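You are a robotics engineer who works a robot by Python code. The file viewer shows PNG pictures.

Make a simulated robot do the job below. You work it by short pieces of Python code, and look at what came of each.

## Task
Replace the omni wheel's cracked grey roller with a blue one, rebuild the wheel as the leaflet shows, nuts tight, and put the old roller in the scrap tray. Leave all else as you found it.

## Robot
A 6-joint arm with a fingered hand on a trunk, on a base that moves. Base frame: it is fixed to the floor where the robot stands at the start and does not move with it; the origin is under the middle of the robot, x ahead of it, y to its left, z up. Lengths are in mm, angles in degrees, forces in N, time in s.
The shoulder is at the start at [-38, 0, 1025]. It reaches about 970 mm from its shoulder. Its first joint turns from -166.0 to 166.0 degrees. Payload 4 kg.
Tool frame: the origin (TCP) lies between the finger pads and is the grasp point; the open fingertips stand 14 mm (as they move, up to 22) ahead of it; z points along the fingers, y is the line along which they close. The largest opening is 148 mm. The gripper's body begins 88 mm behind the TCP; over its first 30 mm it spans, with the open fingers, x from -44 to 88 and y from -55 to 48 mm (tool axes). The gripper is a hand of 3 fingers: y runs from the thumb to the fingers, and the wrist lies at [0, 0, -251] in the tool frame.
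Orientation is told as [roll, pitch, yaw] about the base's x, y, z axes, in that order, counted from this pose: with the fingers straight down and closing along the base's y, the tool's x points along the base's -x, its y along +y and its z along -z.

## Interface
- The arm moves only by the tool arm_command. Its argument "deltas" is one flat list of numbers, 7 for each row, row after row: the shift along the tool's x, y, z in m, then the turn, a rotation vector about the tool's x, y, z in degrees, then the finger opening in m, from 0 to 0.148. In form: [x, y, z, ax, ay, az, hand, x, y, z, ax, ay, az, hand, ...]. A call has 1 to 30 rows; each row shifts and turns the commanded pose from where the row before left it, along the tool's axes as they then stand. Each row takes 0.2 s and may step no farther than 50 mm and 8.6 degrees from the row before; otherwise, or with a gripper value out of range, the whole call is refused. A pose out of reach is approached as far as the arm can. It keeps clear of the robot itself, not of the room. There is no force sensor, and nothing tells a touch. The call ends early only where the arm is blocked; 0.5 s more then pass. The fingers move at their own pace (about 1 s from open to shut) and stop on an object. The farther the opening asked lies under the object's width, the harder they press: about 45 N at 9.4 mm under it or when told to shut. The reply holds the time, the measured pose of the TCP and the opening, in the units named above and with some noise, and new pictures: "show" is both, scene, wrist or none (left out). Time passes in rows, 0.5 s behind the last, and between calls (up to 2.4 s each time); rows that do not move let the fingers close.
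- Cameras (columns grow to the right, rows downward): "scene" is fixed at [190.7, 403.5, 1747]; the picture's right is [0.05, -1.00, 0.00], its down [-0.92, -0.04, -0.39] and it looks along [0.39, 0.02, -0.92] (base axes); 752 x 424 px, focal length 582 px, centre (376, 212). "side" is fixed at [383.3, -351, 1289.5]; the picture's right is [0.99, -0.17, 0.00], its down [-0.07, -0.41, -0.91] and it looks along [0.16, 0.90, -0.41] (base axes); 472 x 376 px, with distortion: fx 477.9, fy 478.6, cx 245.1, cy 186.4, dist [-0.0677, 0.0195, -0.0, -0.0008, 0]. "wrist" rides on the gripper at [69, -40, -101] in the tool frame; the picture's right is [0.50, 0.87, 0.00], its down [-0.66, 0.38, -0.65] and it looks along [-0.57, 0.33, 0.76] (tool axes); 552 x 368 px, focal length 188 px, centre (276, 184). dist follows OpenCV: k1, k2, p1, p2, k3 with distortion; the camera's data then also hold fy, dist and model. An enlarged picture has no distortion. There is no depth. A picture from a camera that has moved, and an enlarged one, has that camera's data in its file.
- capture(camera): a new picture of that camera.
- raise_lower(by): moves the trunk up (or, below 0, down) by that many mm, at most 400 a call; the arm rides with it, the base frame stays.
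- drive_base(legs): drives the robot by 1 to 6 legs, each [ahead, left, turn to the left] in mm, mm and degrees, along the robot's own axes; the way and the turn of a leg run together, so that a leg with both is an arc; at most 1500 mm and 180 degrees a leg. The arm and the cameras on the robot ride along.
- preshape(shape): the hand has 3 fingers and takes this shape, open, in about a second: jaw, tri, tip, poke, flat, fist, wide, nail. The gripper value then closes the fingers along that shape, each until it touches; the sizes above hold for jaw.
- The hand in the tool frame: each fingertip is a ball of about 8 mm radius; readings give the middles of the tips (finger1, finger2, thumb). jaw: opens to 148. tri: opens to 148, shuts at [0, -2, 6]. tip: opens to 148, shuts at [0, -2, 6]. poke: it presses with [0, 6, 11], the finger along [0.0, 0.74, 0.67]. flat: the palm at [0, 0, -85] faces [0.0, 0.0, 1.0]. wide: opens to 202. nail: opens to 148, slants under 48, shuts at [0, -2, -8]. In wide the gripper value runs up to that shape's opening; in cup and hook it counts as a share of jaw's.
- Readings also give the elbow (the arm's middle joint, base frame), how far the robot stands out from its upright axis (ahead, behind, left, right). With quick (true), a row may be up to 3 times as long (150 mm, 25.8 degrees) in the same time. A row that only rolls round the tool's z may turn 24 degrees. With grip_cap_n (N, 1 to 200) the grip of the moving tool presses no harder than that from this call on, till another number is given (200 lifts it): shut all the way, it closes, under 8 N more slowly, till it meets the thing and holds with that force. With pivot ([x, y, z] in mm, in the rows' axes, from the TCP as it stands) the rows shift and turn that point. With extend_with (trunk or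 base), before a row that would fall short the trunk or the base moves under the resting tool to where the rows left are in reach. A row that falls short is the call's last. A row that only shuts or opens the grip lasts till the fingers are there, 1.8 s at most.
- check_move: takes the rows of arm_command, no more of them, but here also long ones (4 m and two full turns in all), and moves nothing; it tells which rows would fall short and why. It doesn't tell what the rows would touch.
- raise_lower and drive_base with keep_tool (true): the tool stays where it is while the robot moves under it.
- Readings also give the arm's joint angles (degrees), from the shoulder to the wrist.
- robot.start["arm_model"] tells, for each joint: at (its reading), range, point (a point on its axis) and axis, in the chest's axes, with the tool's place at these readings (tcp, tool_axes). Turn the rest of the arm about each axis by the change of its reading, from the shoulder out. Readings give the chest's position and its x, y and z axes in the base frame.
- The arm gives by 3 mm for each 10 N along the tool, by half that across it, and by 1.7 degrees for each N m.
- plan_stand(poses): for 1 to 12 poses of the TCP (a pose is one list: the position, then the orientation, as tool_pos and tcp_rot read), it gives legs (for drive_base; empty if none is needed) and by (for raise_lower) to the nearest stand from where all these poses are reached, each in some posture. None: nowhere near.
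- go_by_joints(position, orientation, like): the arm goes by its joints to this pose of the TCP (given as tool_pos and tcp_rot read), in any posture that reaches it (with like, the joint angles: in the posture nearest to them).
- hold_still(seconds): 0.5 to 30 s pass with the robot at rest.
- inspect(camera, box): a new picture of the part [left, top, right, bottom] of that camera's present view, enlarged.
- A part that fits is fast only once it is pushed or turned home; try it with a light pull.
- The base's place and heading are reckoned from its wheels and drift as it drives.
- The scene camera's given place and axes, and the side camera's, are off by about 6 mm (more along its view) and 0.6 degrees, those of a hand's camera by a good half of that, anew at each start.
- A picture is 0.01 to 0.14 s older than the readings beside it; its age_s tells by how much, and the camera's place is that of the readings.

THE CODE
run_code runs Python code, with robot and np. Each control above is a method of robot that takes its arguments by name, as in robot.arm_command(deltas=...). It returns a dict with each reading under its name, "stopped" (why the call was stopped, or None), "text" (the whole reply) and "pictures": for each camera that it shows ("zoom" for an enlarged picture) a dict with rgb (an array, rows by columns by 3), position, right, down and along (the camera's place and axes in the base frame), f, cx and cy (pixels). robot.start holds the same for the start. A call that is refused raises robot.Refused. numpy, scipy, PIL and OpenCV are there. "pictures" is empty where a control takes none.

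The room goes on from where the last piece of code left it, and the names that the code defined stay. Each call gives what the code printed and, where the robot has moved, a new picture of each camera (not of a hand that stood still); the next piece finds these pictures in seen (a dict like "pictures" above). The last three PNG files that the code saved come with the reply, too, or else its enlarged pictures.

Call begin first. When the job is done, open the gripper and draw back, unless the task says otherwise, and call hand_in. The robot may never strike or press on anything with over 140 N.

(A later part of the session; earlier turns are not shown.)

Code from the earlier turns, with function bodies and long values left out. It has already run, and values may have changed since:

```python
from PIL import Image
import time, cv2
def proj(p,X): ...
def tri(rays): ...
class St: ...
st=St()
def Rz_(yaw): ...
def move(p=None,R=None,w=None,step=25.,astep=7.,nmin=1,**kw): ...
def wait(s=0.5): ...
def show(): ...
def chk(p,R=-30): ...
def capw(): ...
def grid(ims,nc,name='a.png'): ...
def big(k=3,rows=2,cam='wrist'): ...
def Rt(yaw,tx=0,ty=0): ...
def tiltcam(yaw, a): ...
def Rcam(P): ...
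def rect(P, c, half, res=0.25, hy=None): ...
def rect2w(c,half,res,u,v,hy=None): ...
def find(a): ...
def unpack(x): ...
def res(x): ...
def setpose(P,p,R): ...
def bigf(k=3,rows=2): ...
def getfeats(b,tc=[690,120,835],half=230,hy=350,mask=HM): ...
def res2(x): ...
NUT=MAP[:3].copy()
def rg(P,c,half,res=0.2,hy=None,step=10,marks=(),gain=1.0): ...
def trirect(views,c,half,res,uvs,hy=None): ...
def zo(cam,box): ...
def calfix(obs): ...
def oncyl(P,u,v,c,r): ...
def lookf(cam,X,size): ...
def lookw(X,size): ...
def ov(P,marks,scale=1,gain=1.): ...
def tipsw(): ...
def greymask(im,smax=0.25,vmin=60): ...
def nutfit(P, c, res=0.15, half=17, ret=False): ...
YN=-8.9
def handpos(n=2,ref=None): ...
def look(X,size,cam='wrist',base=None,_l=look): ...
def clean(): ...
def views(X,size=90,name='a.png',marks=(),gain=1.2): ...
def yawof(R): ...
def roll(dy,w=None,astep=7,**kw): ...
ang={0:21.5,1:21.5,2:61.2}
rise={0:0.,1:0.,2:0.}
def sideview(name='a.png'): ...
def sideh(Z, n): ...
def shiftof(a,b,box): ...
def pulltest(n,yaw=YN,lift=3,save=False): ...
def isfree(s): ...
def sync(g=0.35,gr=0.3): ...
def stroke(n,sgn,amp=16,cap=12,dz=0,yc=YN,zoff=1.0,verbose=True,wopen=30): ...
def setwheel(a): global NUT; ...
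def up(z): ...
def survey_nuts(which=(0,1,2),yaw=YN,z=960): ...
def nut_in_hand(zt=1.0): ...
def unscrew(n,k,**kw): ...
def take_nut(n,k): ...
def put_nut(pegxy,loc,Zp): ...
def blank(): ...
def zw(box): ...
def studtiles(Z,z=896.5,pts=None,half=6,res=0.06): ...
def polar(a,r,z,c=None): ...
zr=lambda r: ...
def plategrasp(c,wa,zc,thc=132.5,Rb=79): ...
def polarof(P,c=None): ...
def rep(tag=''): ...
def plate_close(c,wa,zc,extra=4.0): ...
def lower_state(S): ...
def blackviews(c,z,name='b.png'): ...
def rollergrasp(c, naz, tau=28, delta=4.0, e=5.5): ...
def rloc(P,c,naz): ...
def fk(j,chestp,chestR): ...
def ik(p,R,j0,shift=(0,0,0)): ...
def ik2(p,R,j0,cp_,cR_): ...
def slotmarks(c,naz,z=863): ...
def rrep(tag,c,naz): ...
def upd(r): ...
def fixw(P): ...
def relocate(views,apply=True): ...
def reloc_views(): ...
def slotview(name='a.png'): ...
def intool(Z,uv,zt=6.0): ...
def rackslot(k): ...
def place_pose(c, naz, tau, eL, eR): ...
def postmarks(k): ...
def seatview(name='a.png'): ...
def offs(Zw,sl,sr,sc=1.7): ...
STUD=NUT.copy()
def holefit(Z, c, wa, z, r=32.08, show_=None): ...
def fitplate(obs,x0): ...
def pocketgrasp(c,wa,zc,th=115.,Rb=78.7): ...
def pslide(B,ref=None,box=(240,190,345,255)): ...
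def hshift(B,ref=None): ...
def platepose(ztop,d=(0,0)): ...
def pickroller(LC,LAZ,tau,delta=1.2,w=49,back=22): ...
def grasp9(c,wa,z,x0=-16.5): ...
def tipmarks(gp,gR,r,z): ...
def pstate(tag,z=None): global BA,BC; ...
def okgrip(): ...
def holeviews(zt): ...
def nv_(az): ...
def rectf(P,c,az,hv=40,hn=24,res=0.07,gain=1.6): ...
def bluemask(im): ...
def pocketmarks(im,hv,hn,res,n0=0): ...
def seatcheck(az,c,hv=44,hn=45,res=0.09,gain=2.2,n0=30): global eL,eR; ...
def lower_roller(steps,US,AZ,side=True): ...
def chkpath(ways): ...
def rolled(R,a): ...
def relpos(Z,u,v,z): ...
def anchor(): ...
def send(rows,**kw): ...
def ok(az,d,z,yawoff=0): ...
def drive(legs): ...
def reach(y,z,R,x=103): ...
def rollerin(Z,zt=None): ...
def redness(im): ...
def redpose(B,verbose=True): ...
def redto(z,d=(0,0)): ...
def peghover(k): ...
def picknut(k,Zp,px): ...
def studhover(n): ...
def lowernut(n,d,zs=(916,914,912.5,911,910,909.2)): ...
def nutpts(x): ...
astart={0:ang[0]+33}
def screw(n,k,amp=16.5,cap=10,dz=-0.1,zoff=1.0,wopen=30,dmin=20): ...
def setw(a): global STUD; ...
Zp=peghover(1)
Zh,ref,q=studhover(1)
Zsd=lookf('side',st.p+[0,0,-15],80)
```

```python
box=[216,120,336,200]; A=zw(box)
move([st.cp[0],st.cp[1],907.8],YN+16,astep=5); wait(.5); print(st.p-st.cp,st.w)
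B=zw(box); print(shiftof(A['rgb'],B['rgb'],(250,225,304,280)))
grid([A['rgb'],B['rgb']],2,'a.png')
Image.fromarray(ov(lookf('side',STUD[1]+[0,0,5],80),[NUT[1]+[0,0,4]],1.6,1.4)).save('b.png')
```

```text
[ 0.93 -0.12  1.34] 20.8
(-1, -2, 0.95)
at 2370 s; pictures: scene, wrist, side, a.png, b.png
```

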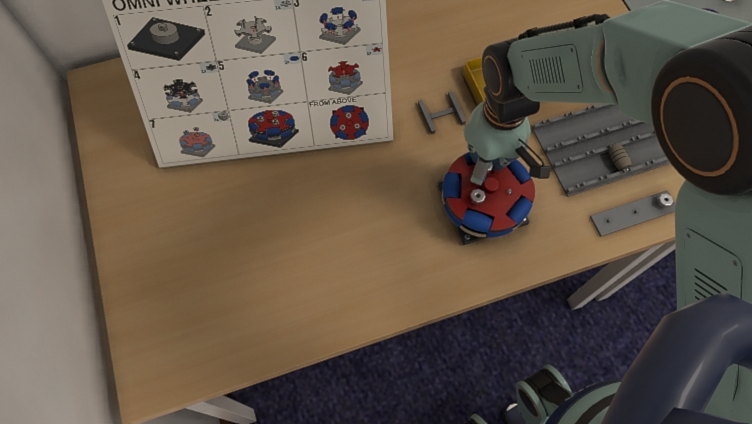

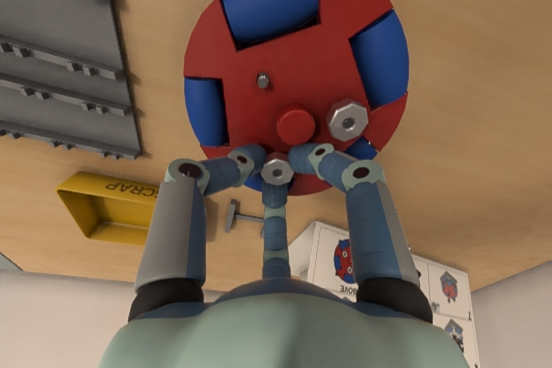

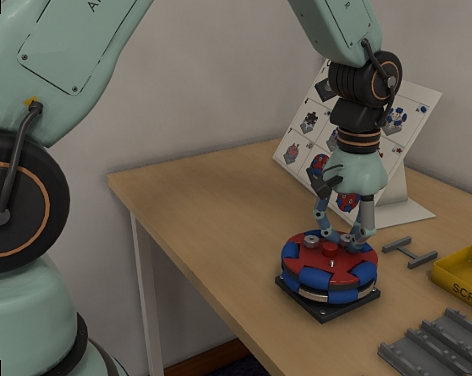

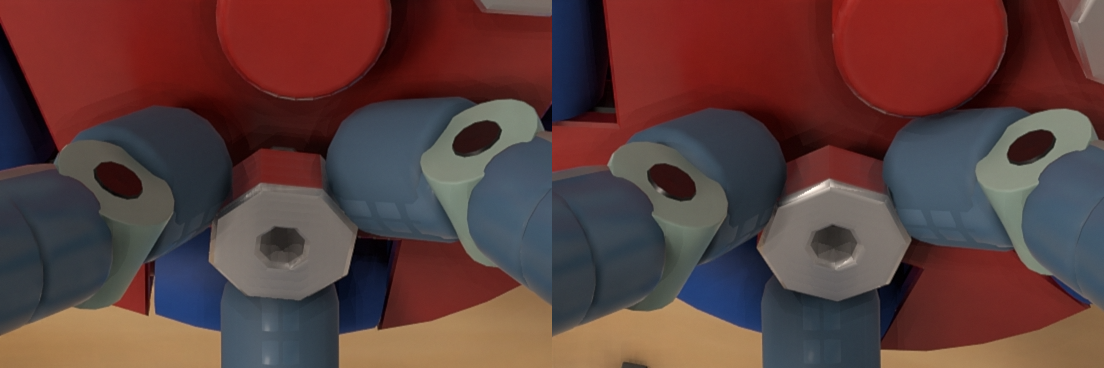

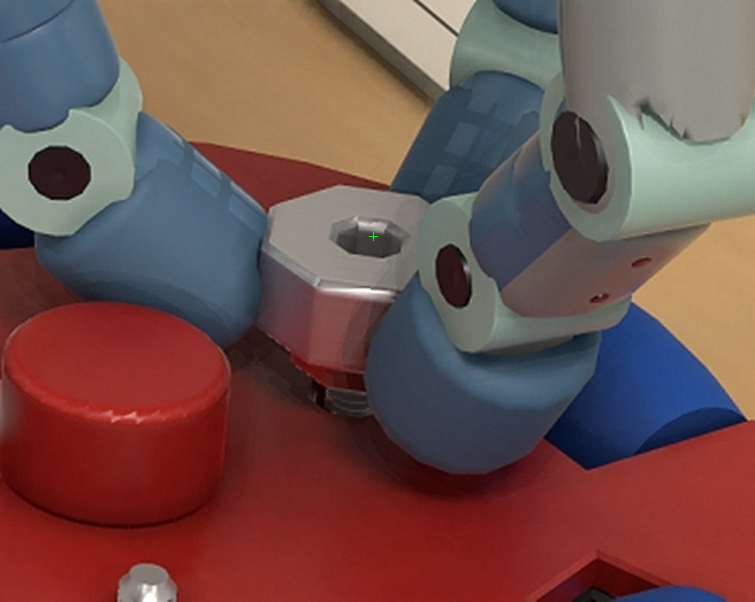

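```python
def screw(n,k,amp=16.5,cap=10,dz=-0.1,zoff=1.0,wopen=30,dmin=20):
    for i in range(k):
        d=stroke(n,-1,amp=amp,cap=cap,dz=dz,zoff=zoff,wopen=wopen,yc=YN+st.wa)
        if d is None: break
        rise[n]=max(0,4-(astart[n]-ang[n])/360)
        if d>-dmin: print('short stroke'); break
    print('rise',rise[n],'turned',astart[n]-ang[n])
def startnut(n,wopen=29):
    y0=np.degrees(np.arctan2(st.cR[1,1],st.cR[0,1]))-90; y1=YN+st.wa-16.5; print(y0,y1)
    move(st.cp,y1,astep=5); wait(.5); print(st.p-st.cp,st.w)
    move(w=wopen); wait(.5)
    ref=NUT[n]+[0,0,4]; Z=lookw(ref,70); q=nutfit(Z,ref); print(q['c']-ref,q['r'],q['a'],q['q'])
    ang[n]=q['a']+45*32; astart[n]=ang[n]+(y0-y1); rise[n]=3.9
startnut(1)
screw(1,14,zoff=1.2,wopen=29)
move(R=YN+10); up(945)
Z=lookf('side',STUD[1]+[0,0,5],60); Image.fromarray(ov(Z,[NUT[1]+[0,0,z] for z in (0,2,4)],1.8,1.3)).save('b.png')
```

```text
7.0999999999999375 -30.5
[ 1.03 -0.72  1.14] 20.5
[-0.32  0.29  0.  ] 11.015830333538668 34.140605101698426 0.9498861047835991
t2379 ang 1442.5 d -31.6 lag 0.1 w 18.7 18.7 rad [17.8 15.9 17.1] e [1.41 0.95 0.06] off [-0.37  0.02] r 10.97 q 1.00
t2384 ang 1411.0 d -31.5 lag -0.4 w 20.4 19.6 rad [16.8 15.8 17.1] e [ 1.19  0.22 -0.17] off [-0.66  0.44] r 10.98 q 0.97
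t2389 ang 1380.7 d -30.3 lag 0.2 w 19.4 18.7 rad [17.1 16.6 16.1] e [ 1.32 -0.18  0.02] off [-0.17  0.31] r 10.99 q 1.00
t2394 ang 1350.7 d -30.0 lag -0.0 w 20.8 19.2 rad [17.8 16.4 16.1] e [-0.71  0.41  0.78] off [-0.23  0.79] r 10.99 q 0.99
t2399 ang 1319.2 d -31.4 lag 0.0 w 19.2 18.8 rad [17.  17.3 17.2] e [0.19 1.11 0.17] off [-0.36  0.63] r 10.98 q 0.98
t2404 ang 1289.0 d -30.2 lag -0.0 w 17.3 16.9 rad [16.4 16.5 17.2] e [0.87 0.12 0.26] off [-0.26  0.47] r 10.98 q 1.00
t2410 ang 1257.4 d -31.6 lag 0.0 w 16.8 17.0 rad [17.6 16.8 17.1] e [0.29 0.06 0.9 ] off [-0.06 -0.08] r 10.98 q 1.00
t2415 ang 1224.5 d -32.9 lag -0.3 w 17.9 18.4 rad [17.5 17.5 16.3] e [ 0.3  -0.29  0.32] off [ 0.25 -0.33] r 11.02 q 1.00
t2420 ang 1192.5 d -32.0 lag 0.0 w 18.2 19.4 rad [16.9 16.8 17.2] e [ 0.04  0.79 -2.19] off [-0.77 -0.02] r 10.88 q 0.98
t2424 ang 1163.5 d -29.0 lag -0.2 w 20.5 19.9 rad [15.3 17.9 16.8] e [0.09 1.01 0.35] off [ 0.55 -0.31] r 11.02 q 0.97
t2430 ang 1132.3 d -31.2 lag -0.2 w 20.6 18.5 rad [17.2 18.3 16.9] e [-0.52 -1.24  0.34] off [-0.73 -0.69] r 10.87 q 1.00
t2436 ang 1100.1 d -32.2 lag -0.0 w 18.8 19.2 rad [16.6 17.1 16.9] e [-0.16  0.18  0.43] off [ 0.29 -0.77] r 11.06 q 0.99
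t2441 ang 1069.8 d -30.3 lag 0.2 w 18.2 18.9 rad [16.3 18.6 16.9] e [-0.65 -0.44 -0.03] off [-0.34 -0.13] r 10.99 q 0.98
t2446 ang 1038.2 d -31.6 lag -0.3 w 17.2 17.7 rad [16.7 16.5 16.2] e [-0.05 -0.11 -0.72] off [-0.68 -0.14] r 11.01 q 1.00
rise 2.684586955700639 turned 473.54869594777006
at 2448 s; pictures: scene, wrist, side, b.png
```

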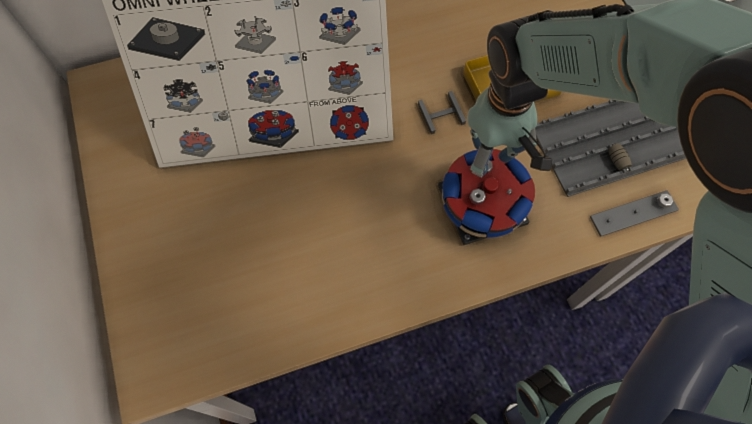

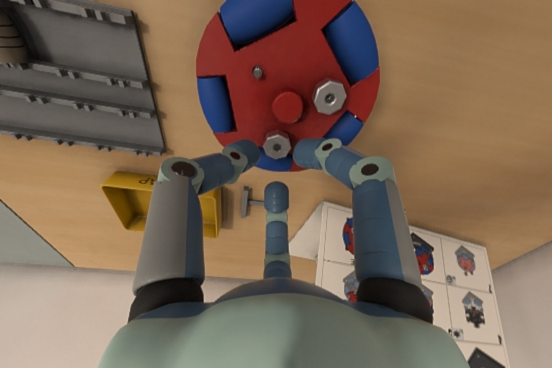

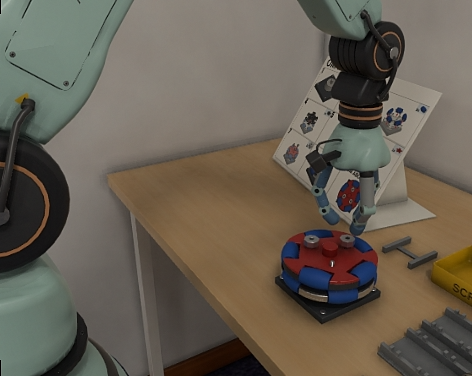

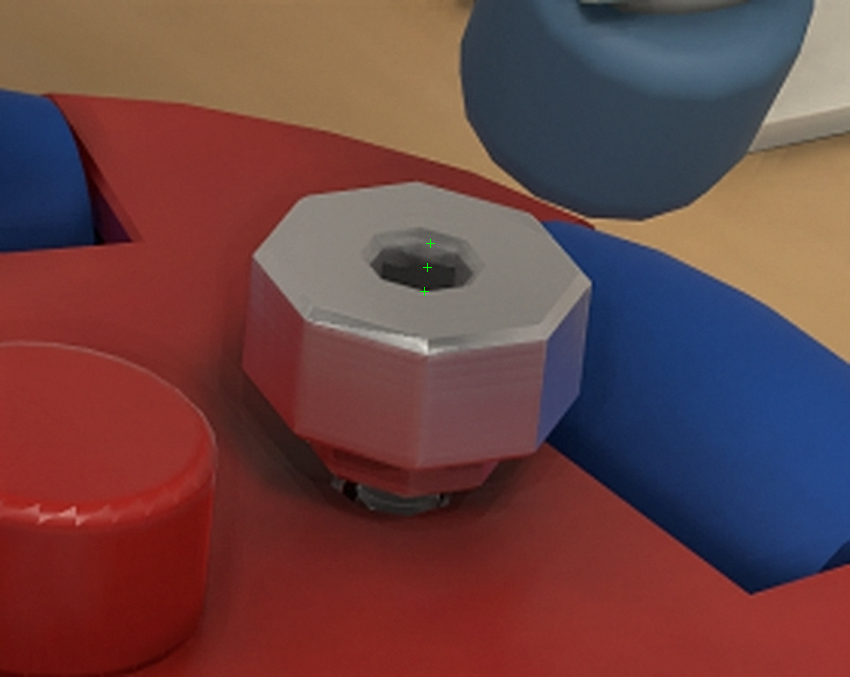

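```python
move([NUT[1][0],NUT[1][1],915],YN+st.wa+16.5,w=29); screw(1,22,zoff=1.2,wopen=29)
Image.fromarray(ov(lookf('side',STUD[1]+[0,0,5],80),[NUT[1]+[0,0,rise[1]]],1.2,1.4)).save('b.png')
```

```text
t2454 ang 1005.7 d -32.5 lag 0.2 w 20.2 20.4 rad [17.6 15.9 15.8] e [ 0.15 -0.49 -0.53] off [-0.79 -0.38] r 11.00 q 0.96
t2458 ang 974.9 d -30.9 lag -0.1 w 19.4 19.5 rad [17.6 15.9 17.4] e [ 1.   -0.53  0.66] off [-0.37  0.29] r 11.00 q 1.00
t2463 ang 944.8 d -30.1 lag -0.1 w 19.1 19.8 rad [17.6 16.7 16.5] e [-1.18 -0.45 -0.05] off [ 0.21 -0.02] r 11.05 q 0.97
t2470 ang 913.2 d -31.6 lag 0.1 w 19.6 20.2 rad [16.2 17.1 16.4] e [-0.33 -0.47  0.59] off [0.12 0.38] r 11.04 q 0.99
t2474 ang 881.3 d -31.9 lag 0.0 w 22.1 22.1 rad [16.4 17.  17.2] e [-1.09  1.25 -0.27] off [-0.68  0.6 ] r 11.00 q 0.98
t2479 ang 851.5 d -29.8 lag -0.2 w 19.4 19.3 rad [17.4 16.9 16.7] e [ 0.33 -0.94  0.25] off [-0.35  0.31] r 10.98 q 0.99
t2484 ang 820.0 d -31.6 lag -0.2 w 18.3 18.4 rad [18.3 16.  15.4] e [ 0.02 -0.54 -0.46] off [-0.48  0.22] r 10.97 q 0.99
t2489 ang 788.1 d -31.9 lag -0.1 w 17.6 17.5 rad [17.2 17.  16.3] e [-0.35 -0.82 -1.05] off [-0.67  0.11] r 10.99 q 1.00
t2494 ang 755.9 d -32.2 lag -0.1 w 18.4 18.8 rad [17.3 15.9 17. ] e [-0.6  -0.47 -0.93] off [-0.78  0.37] r 10.98 q 0.96
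t2498 ang 724.3 d -31.6 lag 0.0 w 16.5 18.0 rad [16.8 16.2 16.8] e [-0.63 -0.22 -0.44] off [0.11 0.51] r 10.96 q 0.98
t2503 ang 692.2 d -32.1 lag 0.1 w 20.1 20.1 rad [17.2 16.2 17.4] e [ 0.95 -0.13  0.85] off [-0.25 -0.37] r 10.93 q 0.99
t2508 ang 661.5 d -30.7 lag -0.2 w 19.2 20.0 rad [17.2 16.8 17.7] e [ 1.03 -0.63 -0.38] off [-0.18 -0.31] r 10.96 q 0.98
t2514 ang 631.0 d -30.6 lag 0.0 w 19.8 21.0 rad [17.4 15.3 18.8] e [ 0.19  0.04 -0.92] off [-0.17 -0.12] r 10.98 q 0.98
t2519 ang 599.2 d -31.8 lag -0.3 w 20.6 20.1 rad [16.7 16.7 17.2] e [ 0.37  0.04 -0.3 ] off [-0.07 -0.43] r 11.01 q 0.99
t2524 ang 569.0 d -30.2 lag -0.0 w 21.6 21.5 rad [18.2 16.2 18.5] e [ 0.1  -0.66 -0.59] off [-0.61 -0.3 ] r 11.03 q 0.98
t2529 ang 537.7 d -31.3 lag -0.3 w 21.1 21.0 rad [17.  16.6 16.8] e [ 0.33 -0.71 -0.23] off [-0.1  -0.14] r 10.96 q 0.98
t2534 ang 507.0 d -30.7 lag -0.1 w 21.2 20.7 rad [17.4 16.5 17.4] e [ 0.49  0.41 -0.76] off [-0.06 -0.51] r 10.98 q 1.00
t2540 ang 475.3 d -31.7 lag -0.1 w 20.7 20.6 rad [15.8 17.1 17. ] e [-0.91  0.8   0.05] off [-0.11 -0.7 ] r 10.96 q 0.99
t2544 ang 443.6 d -31.7 lag -0.2 w 19.5 19.1 rad [17.4 16.2 16.5] e [ 0.3  -0.49  0.05] off [0.26 0.47] r 11.01 q 0.97
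t2550 ang 411.4 d -32.2 lag -0.1 w 18.8 19.3 rad [17.5 17.  17.2] e [0.06 0.86 0.11] off [-1.02  1.17] r 10.96 q 0.98
t2555 ang 380.5 d -30.9 lag -0.1 w 20.4 20.8 rad [17.  17.2 16. ] e [0.92 0.02 1.03] off [0.26 0.45] r 11.08 q 0.99
t2560 ang 351.1 d -29.5 lag -0.1 w 21.7 20.7 rad [17.1 16.6 19. ] e [ 0.17  0.29 -0.66] off [-0.64 -0.4 ] r 10.98 q 0.98
rise 0.7758716216884016 turned 1160.6862161921754
at 2560 s; pictures: scene, wrist, side, b.png
```

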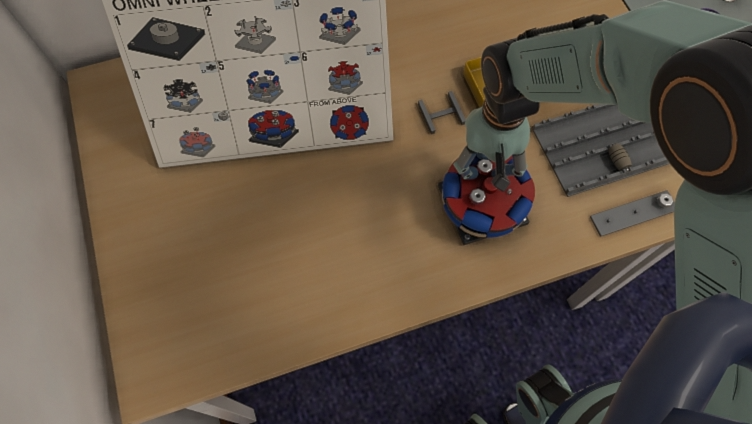

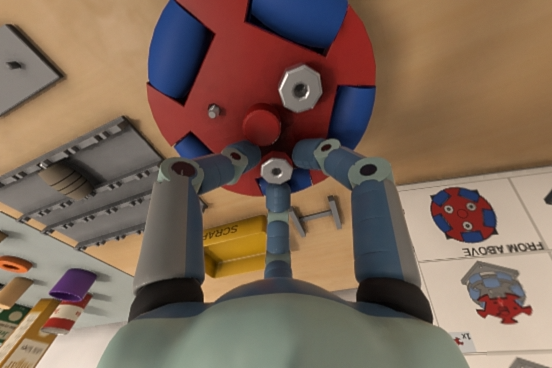

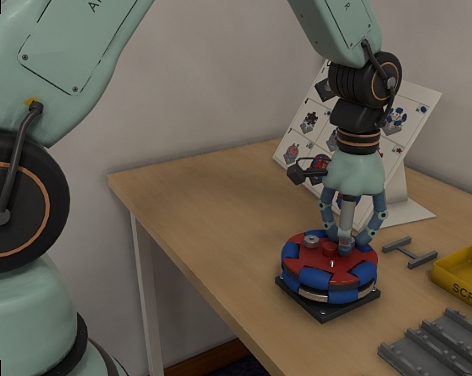

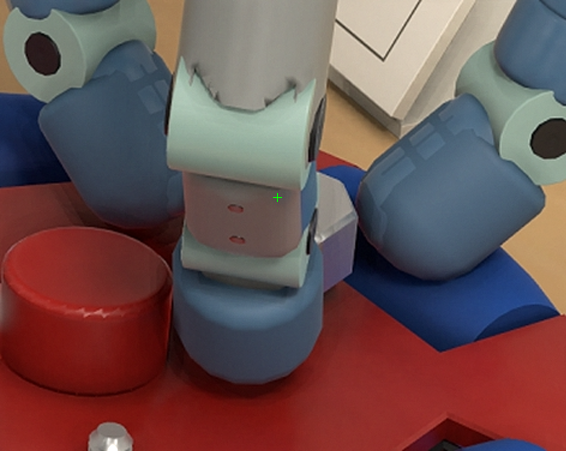

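```python
screw(1,18,zoff=1.2,wopen=29,dmin=5)
move(R=YN+st.wa); up(945)
Z=lookf('side',STUD[1]+[0,0,5],60); Image.fromarray(ov(Z,[NUT[1]+[0,0,z] for z in (0,2,4)],1.8,1.3)).save('b.png')
```

```text
t2565 ang 319.4 d -31.7 lag -0.3 w 18.8 19.6 rad [18.9 16.7 17.5] e [-0.16  0.43  0.1 ] off [0.26 0.42] r 11.04 q 0.98
t2570 ang 288.2 d -31.2 lag -0.1 w 19.1 19.6 rad [16.7 16.5 17.5] e [ 0.47  0.56 -0.01] off [0.05 0.3 ] r 11.01 q 0.99
t2576 ang 256.5 d -31.7 lag -0.1 w 17.9 17.2 rad [16.5 16.3 16.6] e [ 0.39  0.06 -1.37] off [-1.    0.05] r 10.94 q 1.00
t2580 ang 224.6 d -31.9 lag -0.1 w 19.3 19.8 rad [17.9 17.7 16.5] e [-0.5  -0.07 -0.37] off [-0.25  0.55] r 11.08 q 0.96
t2585 ang 194.0 d -30.6 lag -0.2 w 18.0 18.2 rad [18.7 16.3 17.4] e [0.29 0.59 0.87] off [0.04 0.54] r 11.09 q 0.99
t2591 ang 163.1 d -30.9 lag 0.1 w 18.5 18.4 rad [17.1 17.8 15.9] e [ 0.26  1.14 -0.19] off [-0.66  0.48] r 10.96 q 1.00
t2596 ang 133.7 d -29.5 lag -0.1 w 18.9 19.8 rad [17.7 17.6 16.2] e [-0.73  0.21 -0.58] off [-0.53  0.41] r 10.99 q 0.96
t2602 ang 103.0 d -30.7 lag -0.0 w 18.4 18.3 rad [18.9 17.3 16.1] e [-0.3  -0.94 -0.89] off [-0.64  0.48] r 10.95 q 0.99
t2608 ang 71.5 d -31.5 lag -0.1 w 19.2 20.5 rad [16.7 16.2 17.4] e [ 1.4  -0.    0.05] off [-1.12  0.46] r 10.93 q 1.00
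t2614 ang 40.8 d -30.7 lag -0.2 w 20.0 19.3 rad [17.4 16.1 16.6] e [-0.82 -0.67  0.79] off [-0.76  0.6 ] r 10.93 q 0.97
t2618 ang 13.8 d -27.0 lag -0.0 w 19.6 19.4 rad [17.9 15.6 17.3] e [-0.35 -0.72  0.14] off [-0.81 -0.12] r 10.97 q 0.99
t2623 ang -10.8 d -24.7 lag -0.0 w 18.5 18.3 rad [17.1 16.3 17.7] e [ 0.2  -0.84 -0.54] off [-0.86  0.08] r 10.96 q 1.00
t2630 ang -26.1 d -15.3 lag 0.3 w 17.2 16.4 rad [15.7 13.9 16.3] e [-0.08  0.36 -0.51] off [-0.1   0.26] r 10.97 q 1.00
t2636 ang -29.9 d -3.7 lag 0.2 w 19.5 18.8 rad [17.1 16.6 15.9] e [-0.35 -0.82  1.14] off [-1.16 -1.03] r 10.94 q 0.99
short stroke
rise 0 turned 1541.6239271742634
at 2638 s; pictures: scene, wrist, side, b.png
```

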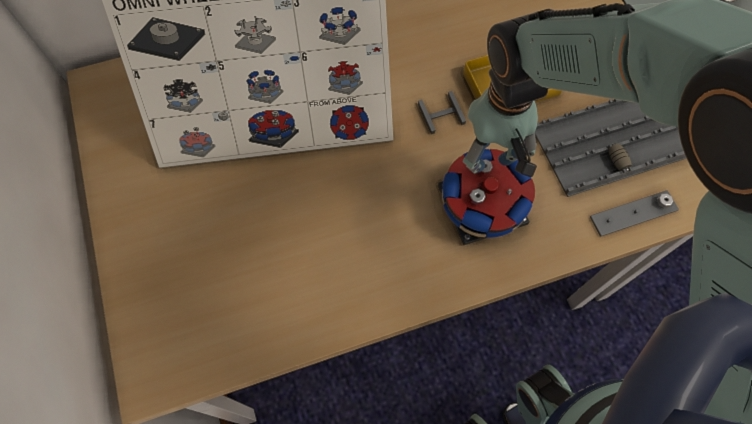

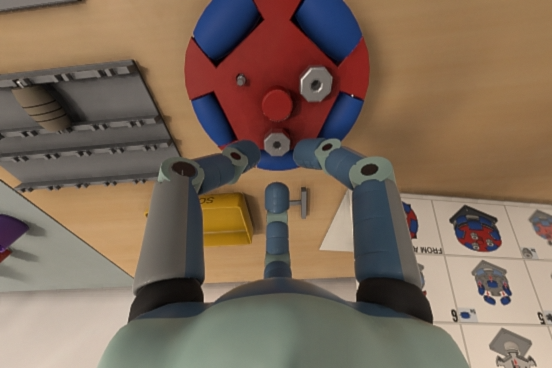

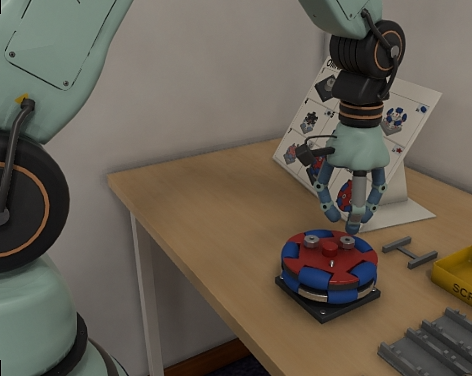

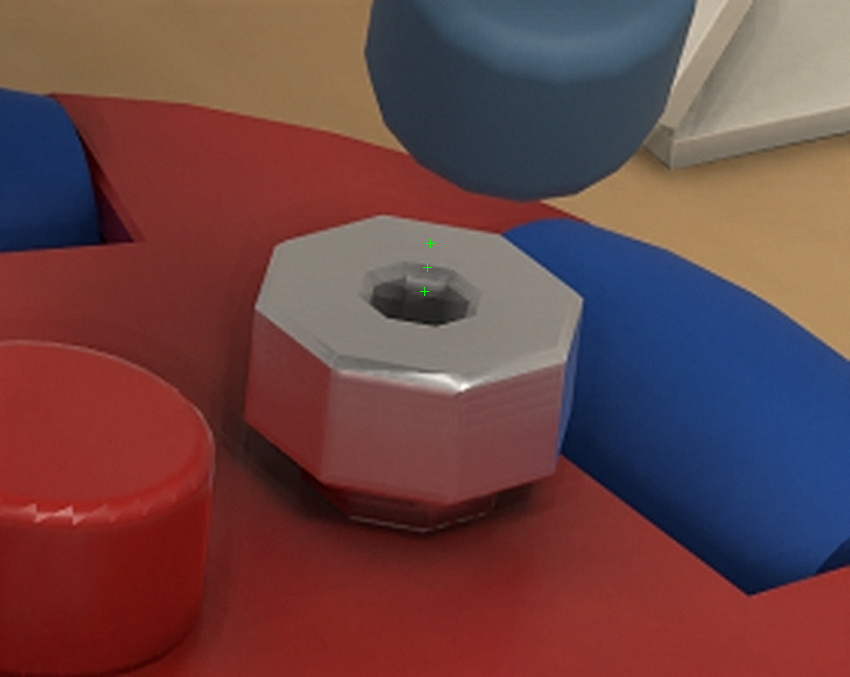

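```python
move(w=30); up(950); Zp=peghover(2)
```

```text
[ 0.58 -0.1  -0.2 ]
at 2644 s; pictures: scene, wrist, side, a.png
```

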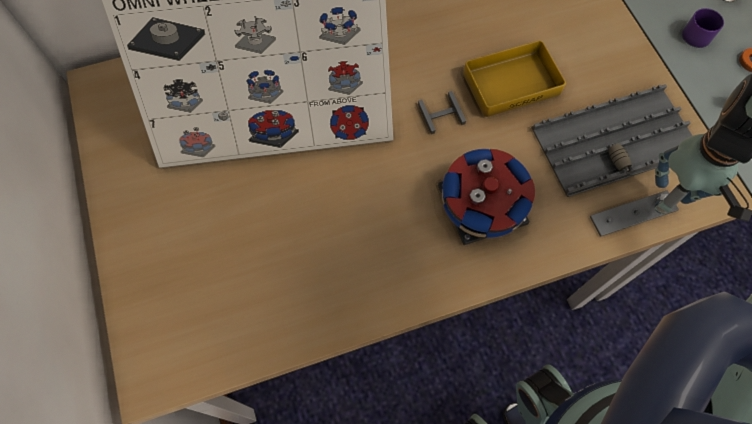

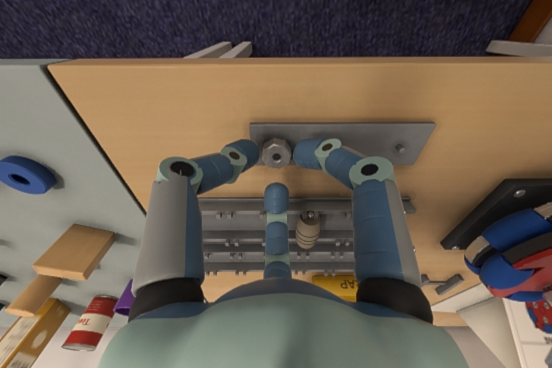

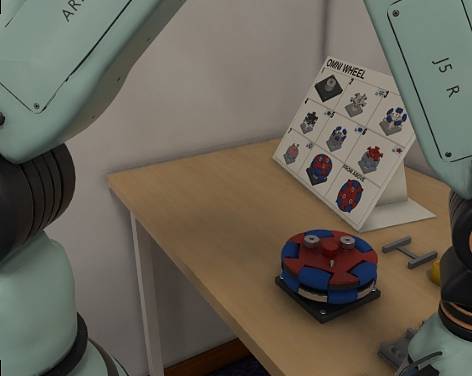

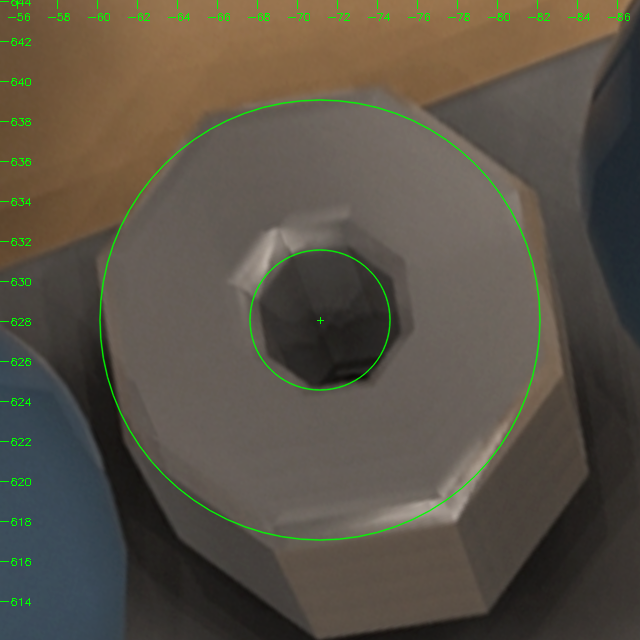

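```python
picknut(2,Zp,(329,318))
```

```text
[ 0.08 -0.47  0.  ] [-0.51 -0.38  0.  ]
at w 29.5 e [-0.93  0.49  0.34] [-0.23 -0.11 -0.25] tips [143.52  24.7  835.51  22.03  21.57 835.45 256.26  22.57 835.16] [23.18 22.78 22.8 ]
2 w 18.4 e [-0.83  0.49  0.44] [-0.23 -0.11 -0.25] tips [142.55  19.93 835.44  25.96  17.55 835.44 256.56  17.33 835.13] [18.49 18.59 17.6 ]
6 w 19.2 e [-0.83  0.39  0.24] [-0.23 -0.11 -0.25] tips [143.13  19.47 836.44  20.64  15.29 835.25 256.44  15.32 835.62] [18.09 16.46 15.5 ]
10 w 19.9 e [-0.83  0.39  0.24] [-0.23 -0.11 -0.25] tips [143.13  19.47 836.44  20.64  15.29 835.25 255.46  16.85 836.53] [18.09 16.46 17.  ]
2 (-1, -2, 1.0) [-0.6 -0.5  0. ] 19.9
2 (-1, -1, 1.0) [-0.8 -1.2 -0.1] 19.9
3 (0, -1, 1.0) [-0.6 -0.1  0.6] 20.0
4 (0, -1, 1.0) [-1.  -0.2  0.2] 20.0
5 (0, -1, 1.0) [-0.5  1.3  0.5] 20.0
at 2651 s; pictures: scene, wrist, side, a.png
```

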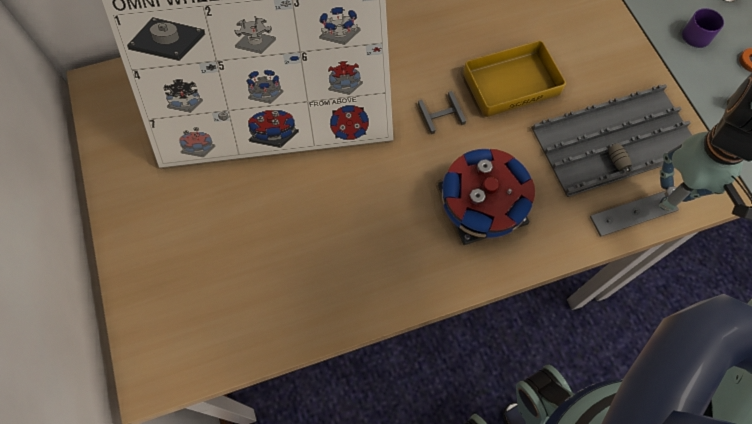

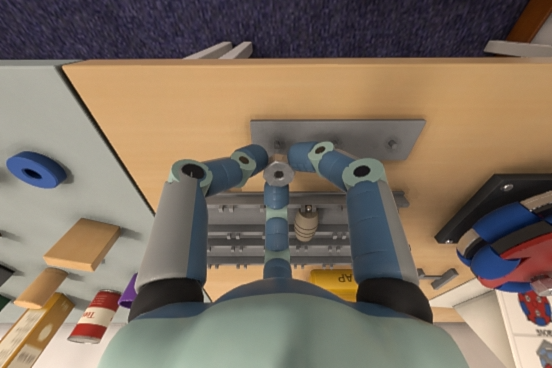

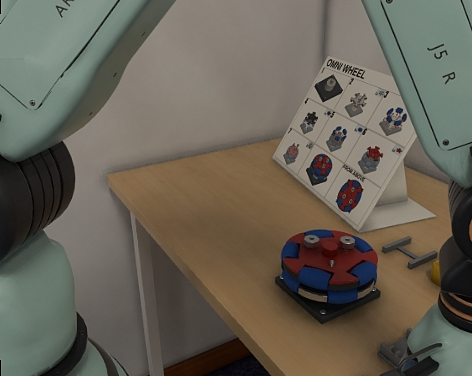

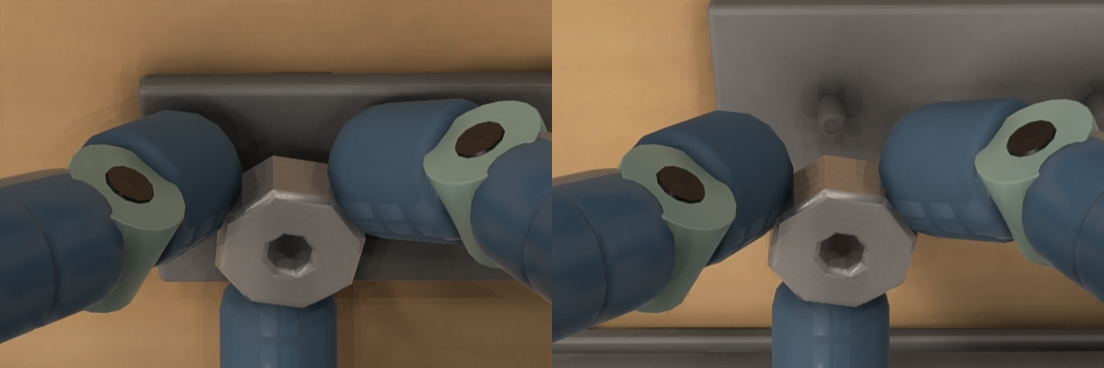

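```python
Zh,ref,q=studhover(2)
for tz in (-1.5,-0.5,0.5,1.5):
    r_=Zh['hp']+Zh['hR']@[0,0,tz]; q_=nutfit(Zh,r_); print(tz,(q_['c']-r_).round(2),round(q_['r'],3),q_['q'])
print(tipsw(), st.p)
Zsd=lookf('side',st.p+[0,0,-15],80); Image.fromarray(ov(Zsd,[Zh['hp'],STUD[2]],1.8,1.3)).save('b.png')
```

```text
fit [0.67 1.84 0.  ] 11.196330430445538 12.281063099445445 0.6387755102040816 [-0.44 -0.2  -0.54]
-1.5 [-0.92  1.18  0.  ] 10.957 0.6234817813765182
-0.5 [-0.2   1.48  0.  ] 11.069 0.6194331983805668
0.5 [0.51 1.79 0.  ] 11.173 0.6348884381338742
1.5 [1.22 2.09 0.  ] 11.279 0.6508264462809917
[[594.16 217.86 922.63]
 [624.   213.16 921.98]
 [605.21 190.36 921.11]] [607.88 206.43 927.44]
at 2659 s; pictures: scene, wrist, side, a.png, b.png
```

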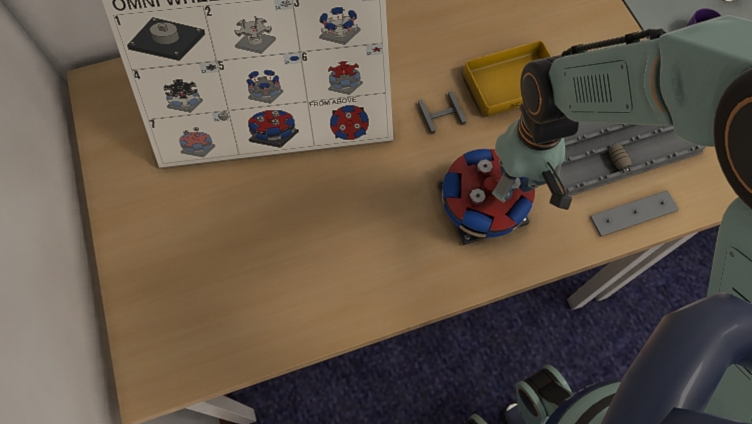

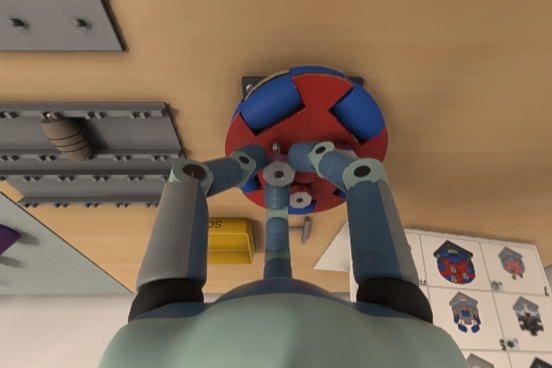

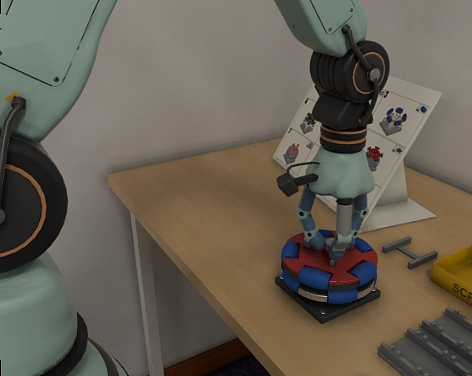

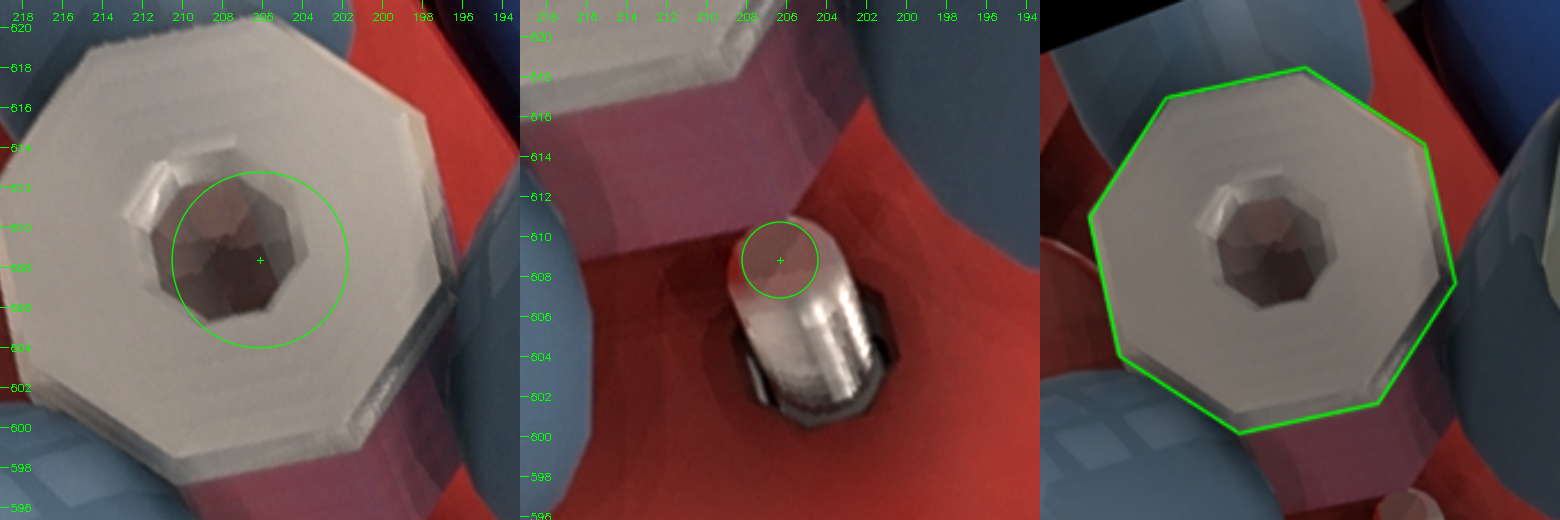

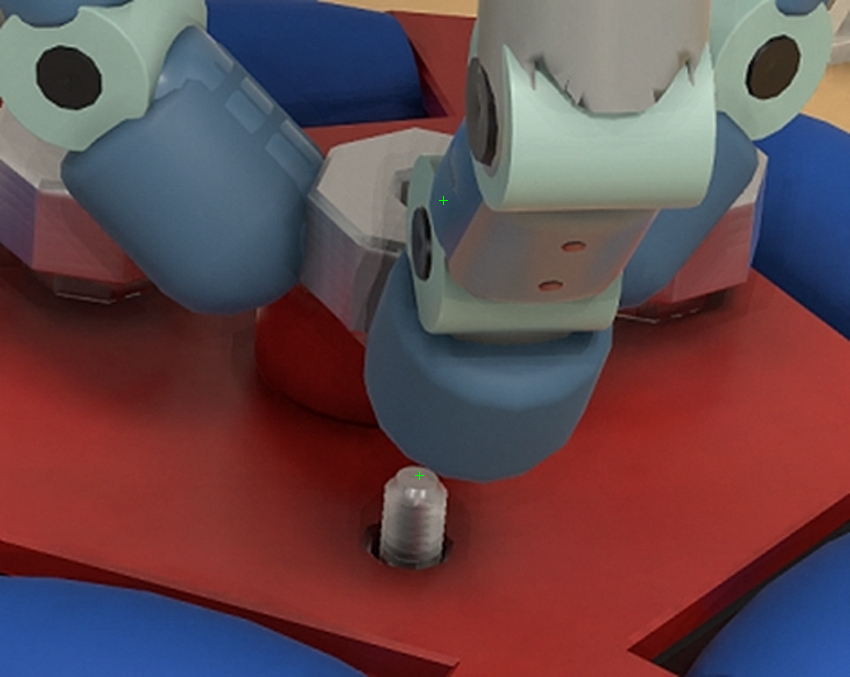

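```python
lowernut(2,(0.85,-1.15),zs=(916,914,912.5,911,910,909.2,908.5))
```

```text
916 [ 0.5 -0.2  0.4] (0, 0, 1.0) 19.2
914 [-1.  -1.3  0.8] (0, 0, 1.0) 19.2
912.5 [ 0.6  0.8 -0.9] (0, 0, 1.0) 19.4
911 [-0.5 -0.4 -0.1] (0, 1, 1.0) 19.9
910 [-1.3  0.3  0.2] (-2, 0, 1.0) 20.2
909.2 [-1.3  0.9 -0.8] (-1, -1, 1.0) 20.3
908.5 [-1.3  0.9 -0.1] (-1, -1, 1.0) 20.3
at 2664 s; pictures: scene, wrist, side, a.png, b.png
```

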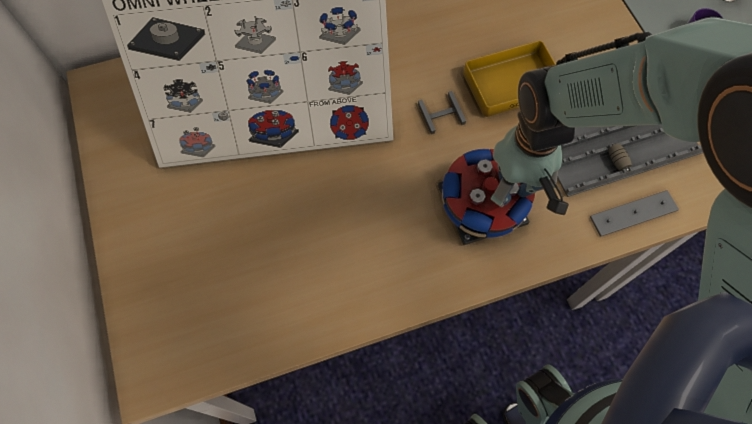

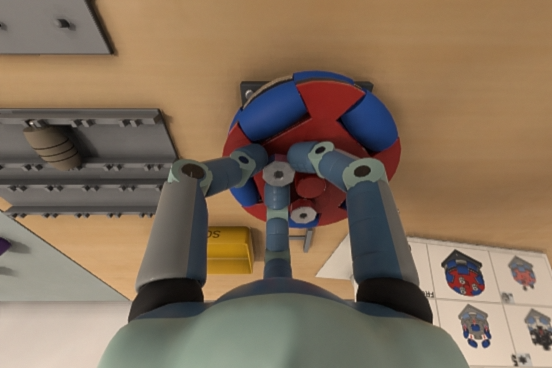

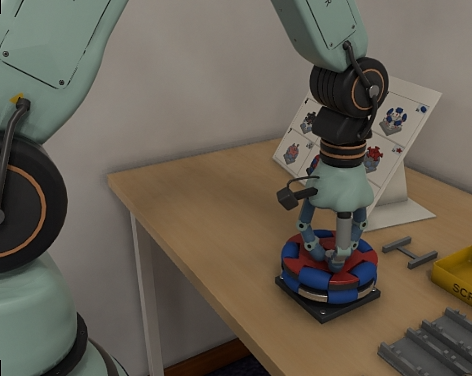

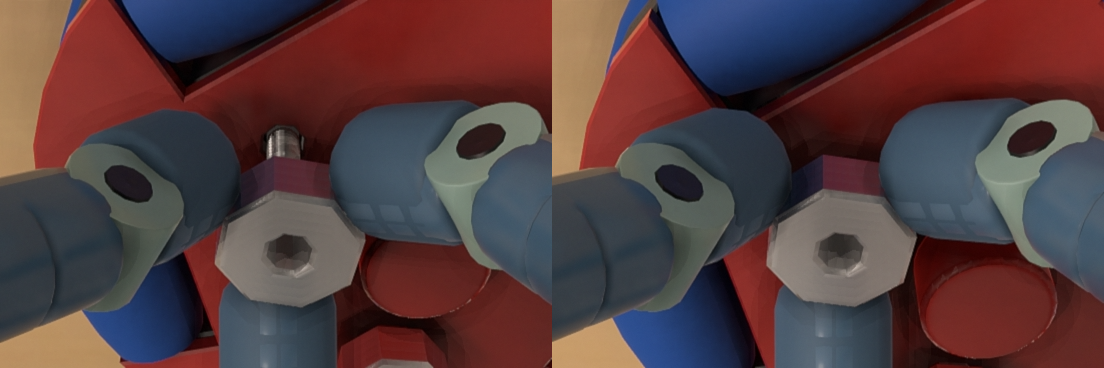

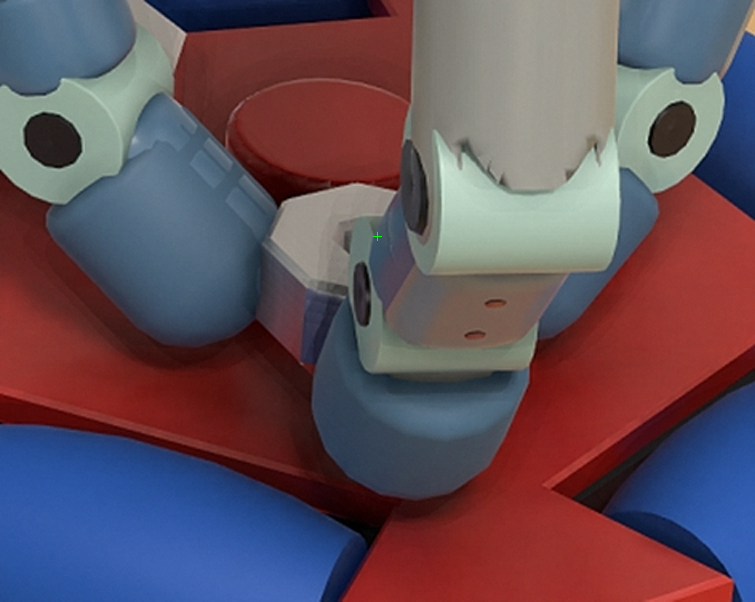

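```python
move([st.cp[0],st.cp[1],907.9],YN+st.wa+16,astep=5); wait(.5); print(st.p-st.cp,st.w)
Image.fromarray(ov(lookf('side',STUD[2]+[0,0,5],80),[NUT[2]+[0,0,4]],1.4,1.4)).save('a.png'); Zc=cv2.imread('a.png')
startnut(2,30)
screw(2,14)
move(R=YN+10); up(945)
cv2.imwrite('a.png',Zc)
Z=lookf('side',STUD[2]+[0,0,5],60); Image.fromarray(ov(Z,[NUT[2]+[0,0,z] for z in (0,2,4)],1.8,1.3)).save('b.png')
```

```text
[-0.8   1.44  0.14] 19.2
1.9999999999999574 -30.5
[-1.2   1.04  0.44] 20.0
[-0.48  0.39  0.  ] 10.950545239892255 34.876757070387576 0.8409090909090909
t2675 ang 1443.3 d -31.6 lag -0.1 w 22.0 20.9 rad [17.6 16.3 17.3] e [-0.28 -0.76  0.26] off [-0.31 -0.5 ] r 10.92 q 0.88
t2680 ang 1411.0 d -32.3 lag -0.0 w 21.2 21.2 rad [17.4 16.  16.4] e [ 1.05  1.58 -0.03] off [-0.43 -0.37] r 10.97 q 0.83
t2685 ang 1379.6 d -31.4 lag 0.0 w 18.3 17.7 rad [17.3 17.6 17.9] e [ 1.01  0.25 -0.21] off [-0.33 -0.43] r 10.90 q 0.86
t2691 ang 1349.4 d -30.2 lag 0.1 w 18.1 19.5 rad [17.2 16.7 17.4] e [-1.08 -0.19 -0.32] off [-1.34 -0.25] r 10.94 q 0.88
t2697 ang 1318.3 d -31.1 lag 0.3 w 19.6 19.0 rad [17.4 16.6 18. ] e [ 0.41  0.65 -0.89] off [-0.89 -0.27] r 10.91 q 0.82
t2702 ang 1287.6 d -30.6 lag -0.0 w 18.7 18.7 rad [17.5 15.7 17.4] e [ 1.49 -0.52  0.9 ] off [-0.09 -0.07] r 10.93 q 0.90
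t2707 ang 1257.9 d -29.8 lag 0.2 w 20.2 19.6 rad [17.  17.  18.5] e [-1.13 -0.44 -0.18] off [-0.49 -0.01] r 10.98 q 0.86
t2712 ang 1227.4 d -30.4 lag -0.1 w 18.8 18.8 rad [17.1 16.7 17.1] e [0.64 0.12 0.05] off [0.15 0.51] r 11.05 q 0.84
t2718 ang 1198.4 d -29.0 lag 0.1 w 19.7 19.2 rad [17.5 16.9 17.2] e [ 1.45 -1.77 -1.06] off [-0.18  0.42] r 10.98 q 0.85
t2724 ang 1166.5 d -31.9 lag 0.1 w 18.0 19.8 rad [17.3 15.8 17.1] e [-0.24  0.14 -0.07] off [-0.59  0.56] r 11.00 q 0.84
t2728 ang 1136.9 d -29.6 lag -0.0 w 18.1 18.2 rad [17.4 16.1 16.5] e [-0.01 -0.01  0.52] off [-0.62  0.11] r 11.05 q 0.88
t2734 ang 1108.5 d -28.4 lag 0.1 w 17.9 17.1 rad [18.2 17.7 16.3] e [ 0.27 -1.03  1.46] off [-0.85  0.24] r 10.92 q 0.90
t2739 ang 1076.1 d -32.5 lag -0.3 w 17.7 18.7 rad [17.8 16.4 16.8] e [ 1.67 -1.17 -0.68] off [-1.2  -0.21] r 10.94 q 0.91
t2744 ang 1044.2 d -31.9 lag -0.1 w 18.8 17.8 rad [18.  16.9 17.2] e [0.91 0.35 0.26] off [0.01 0.24] r 11.05 q 0.79
rise 2.7133489862047107 turned 463.1943649663042
at 2746 s; pictures: scene, wrist, side, a.png, b.png
```

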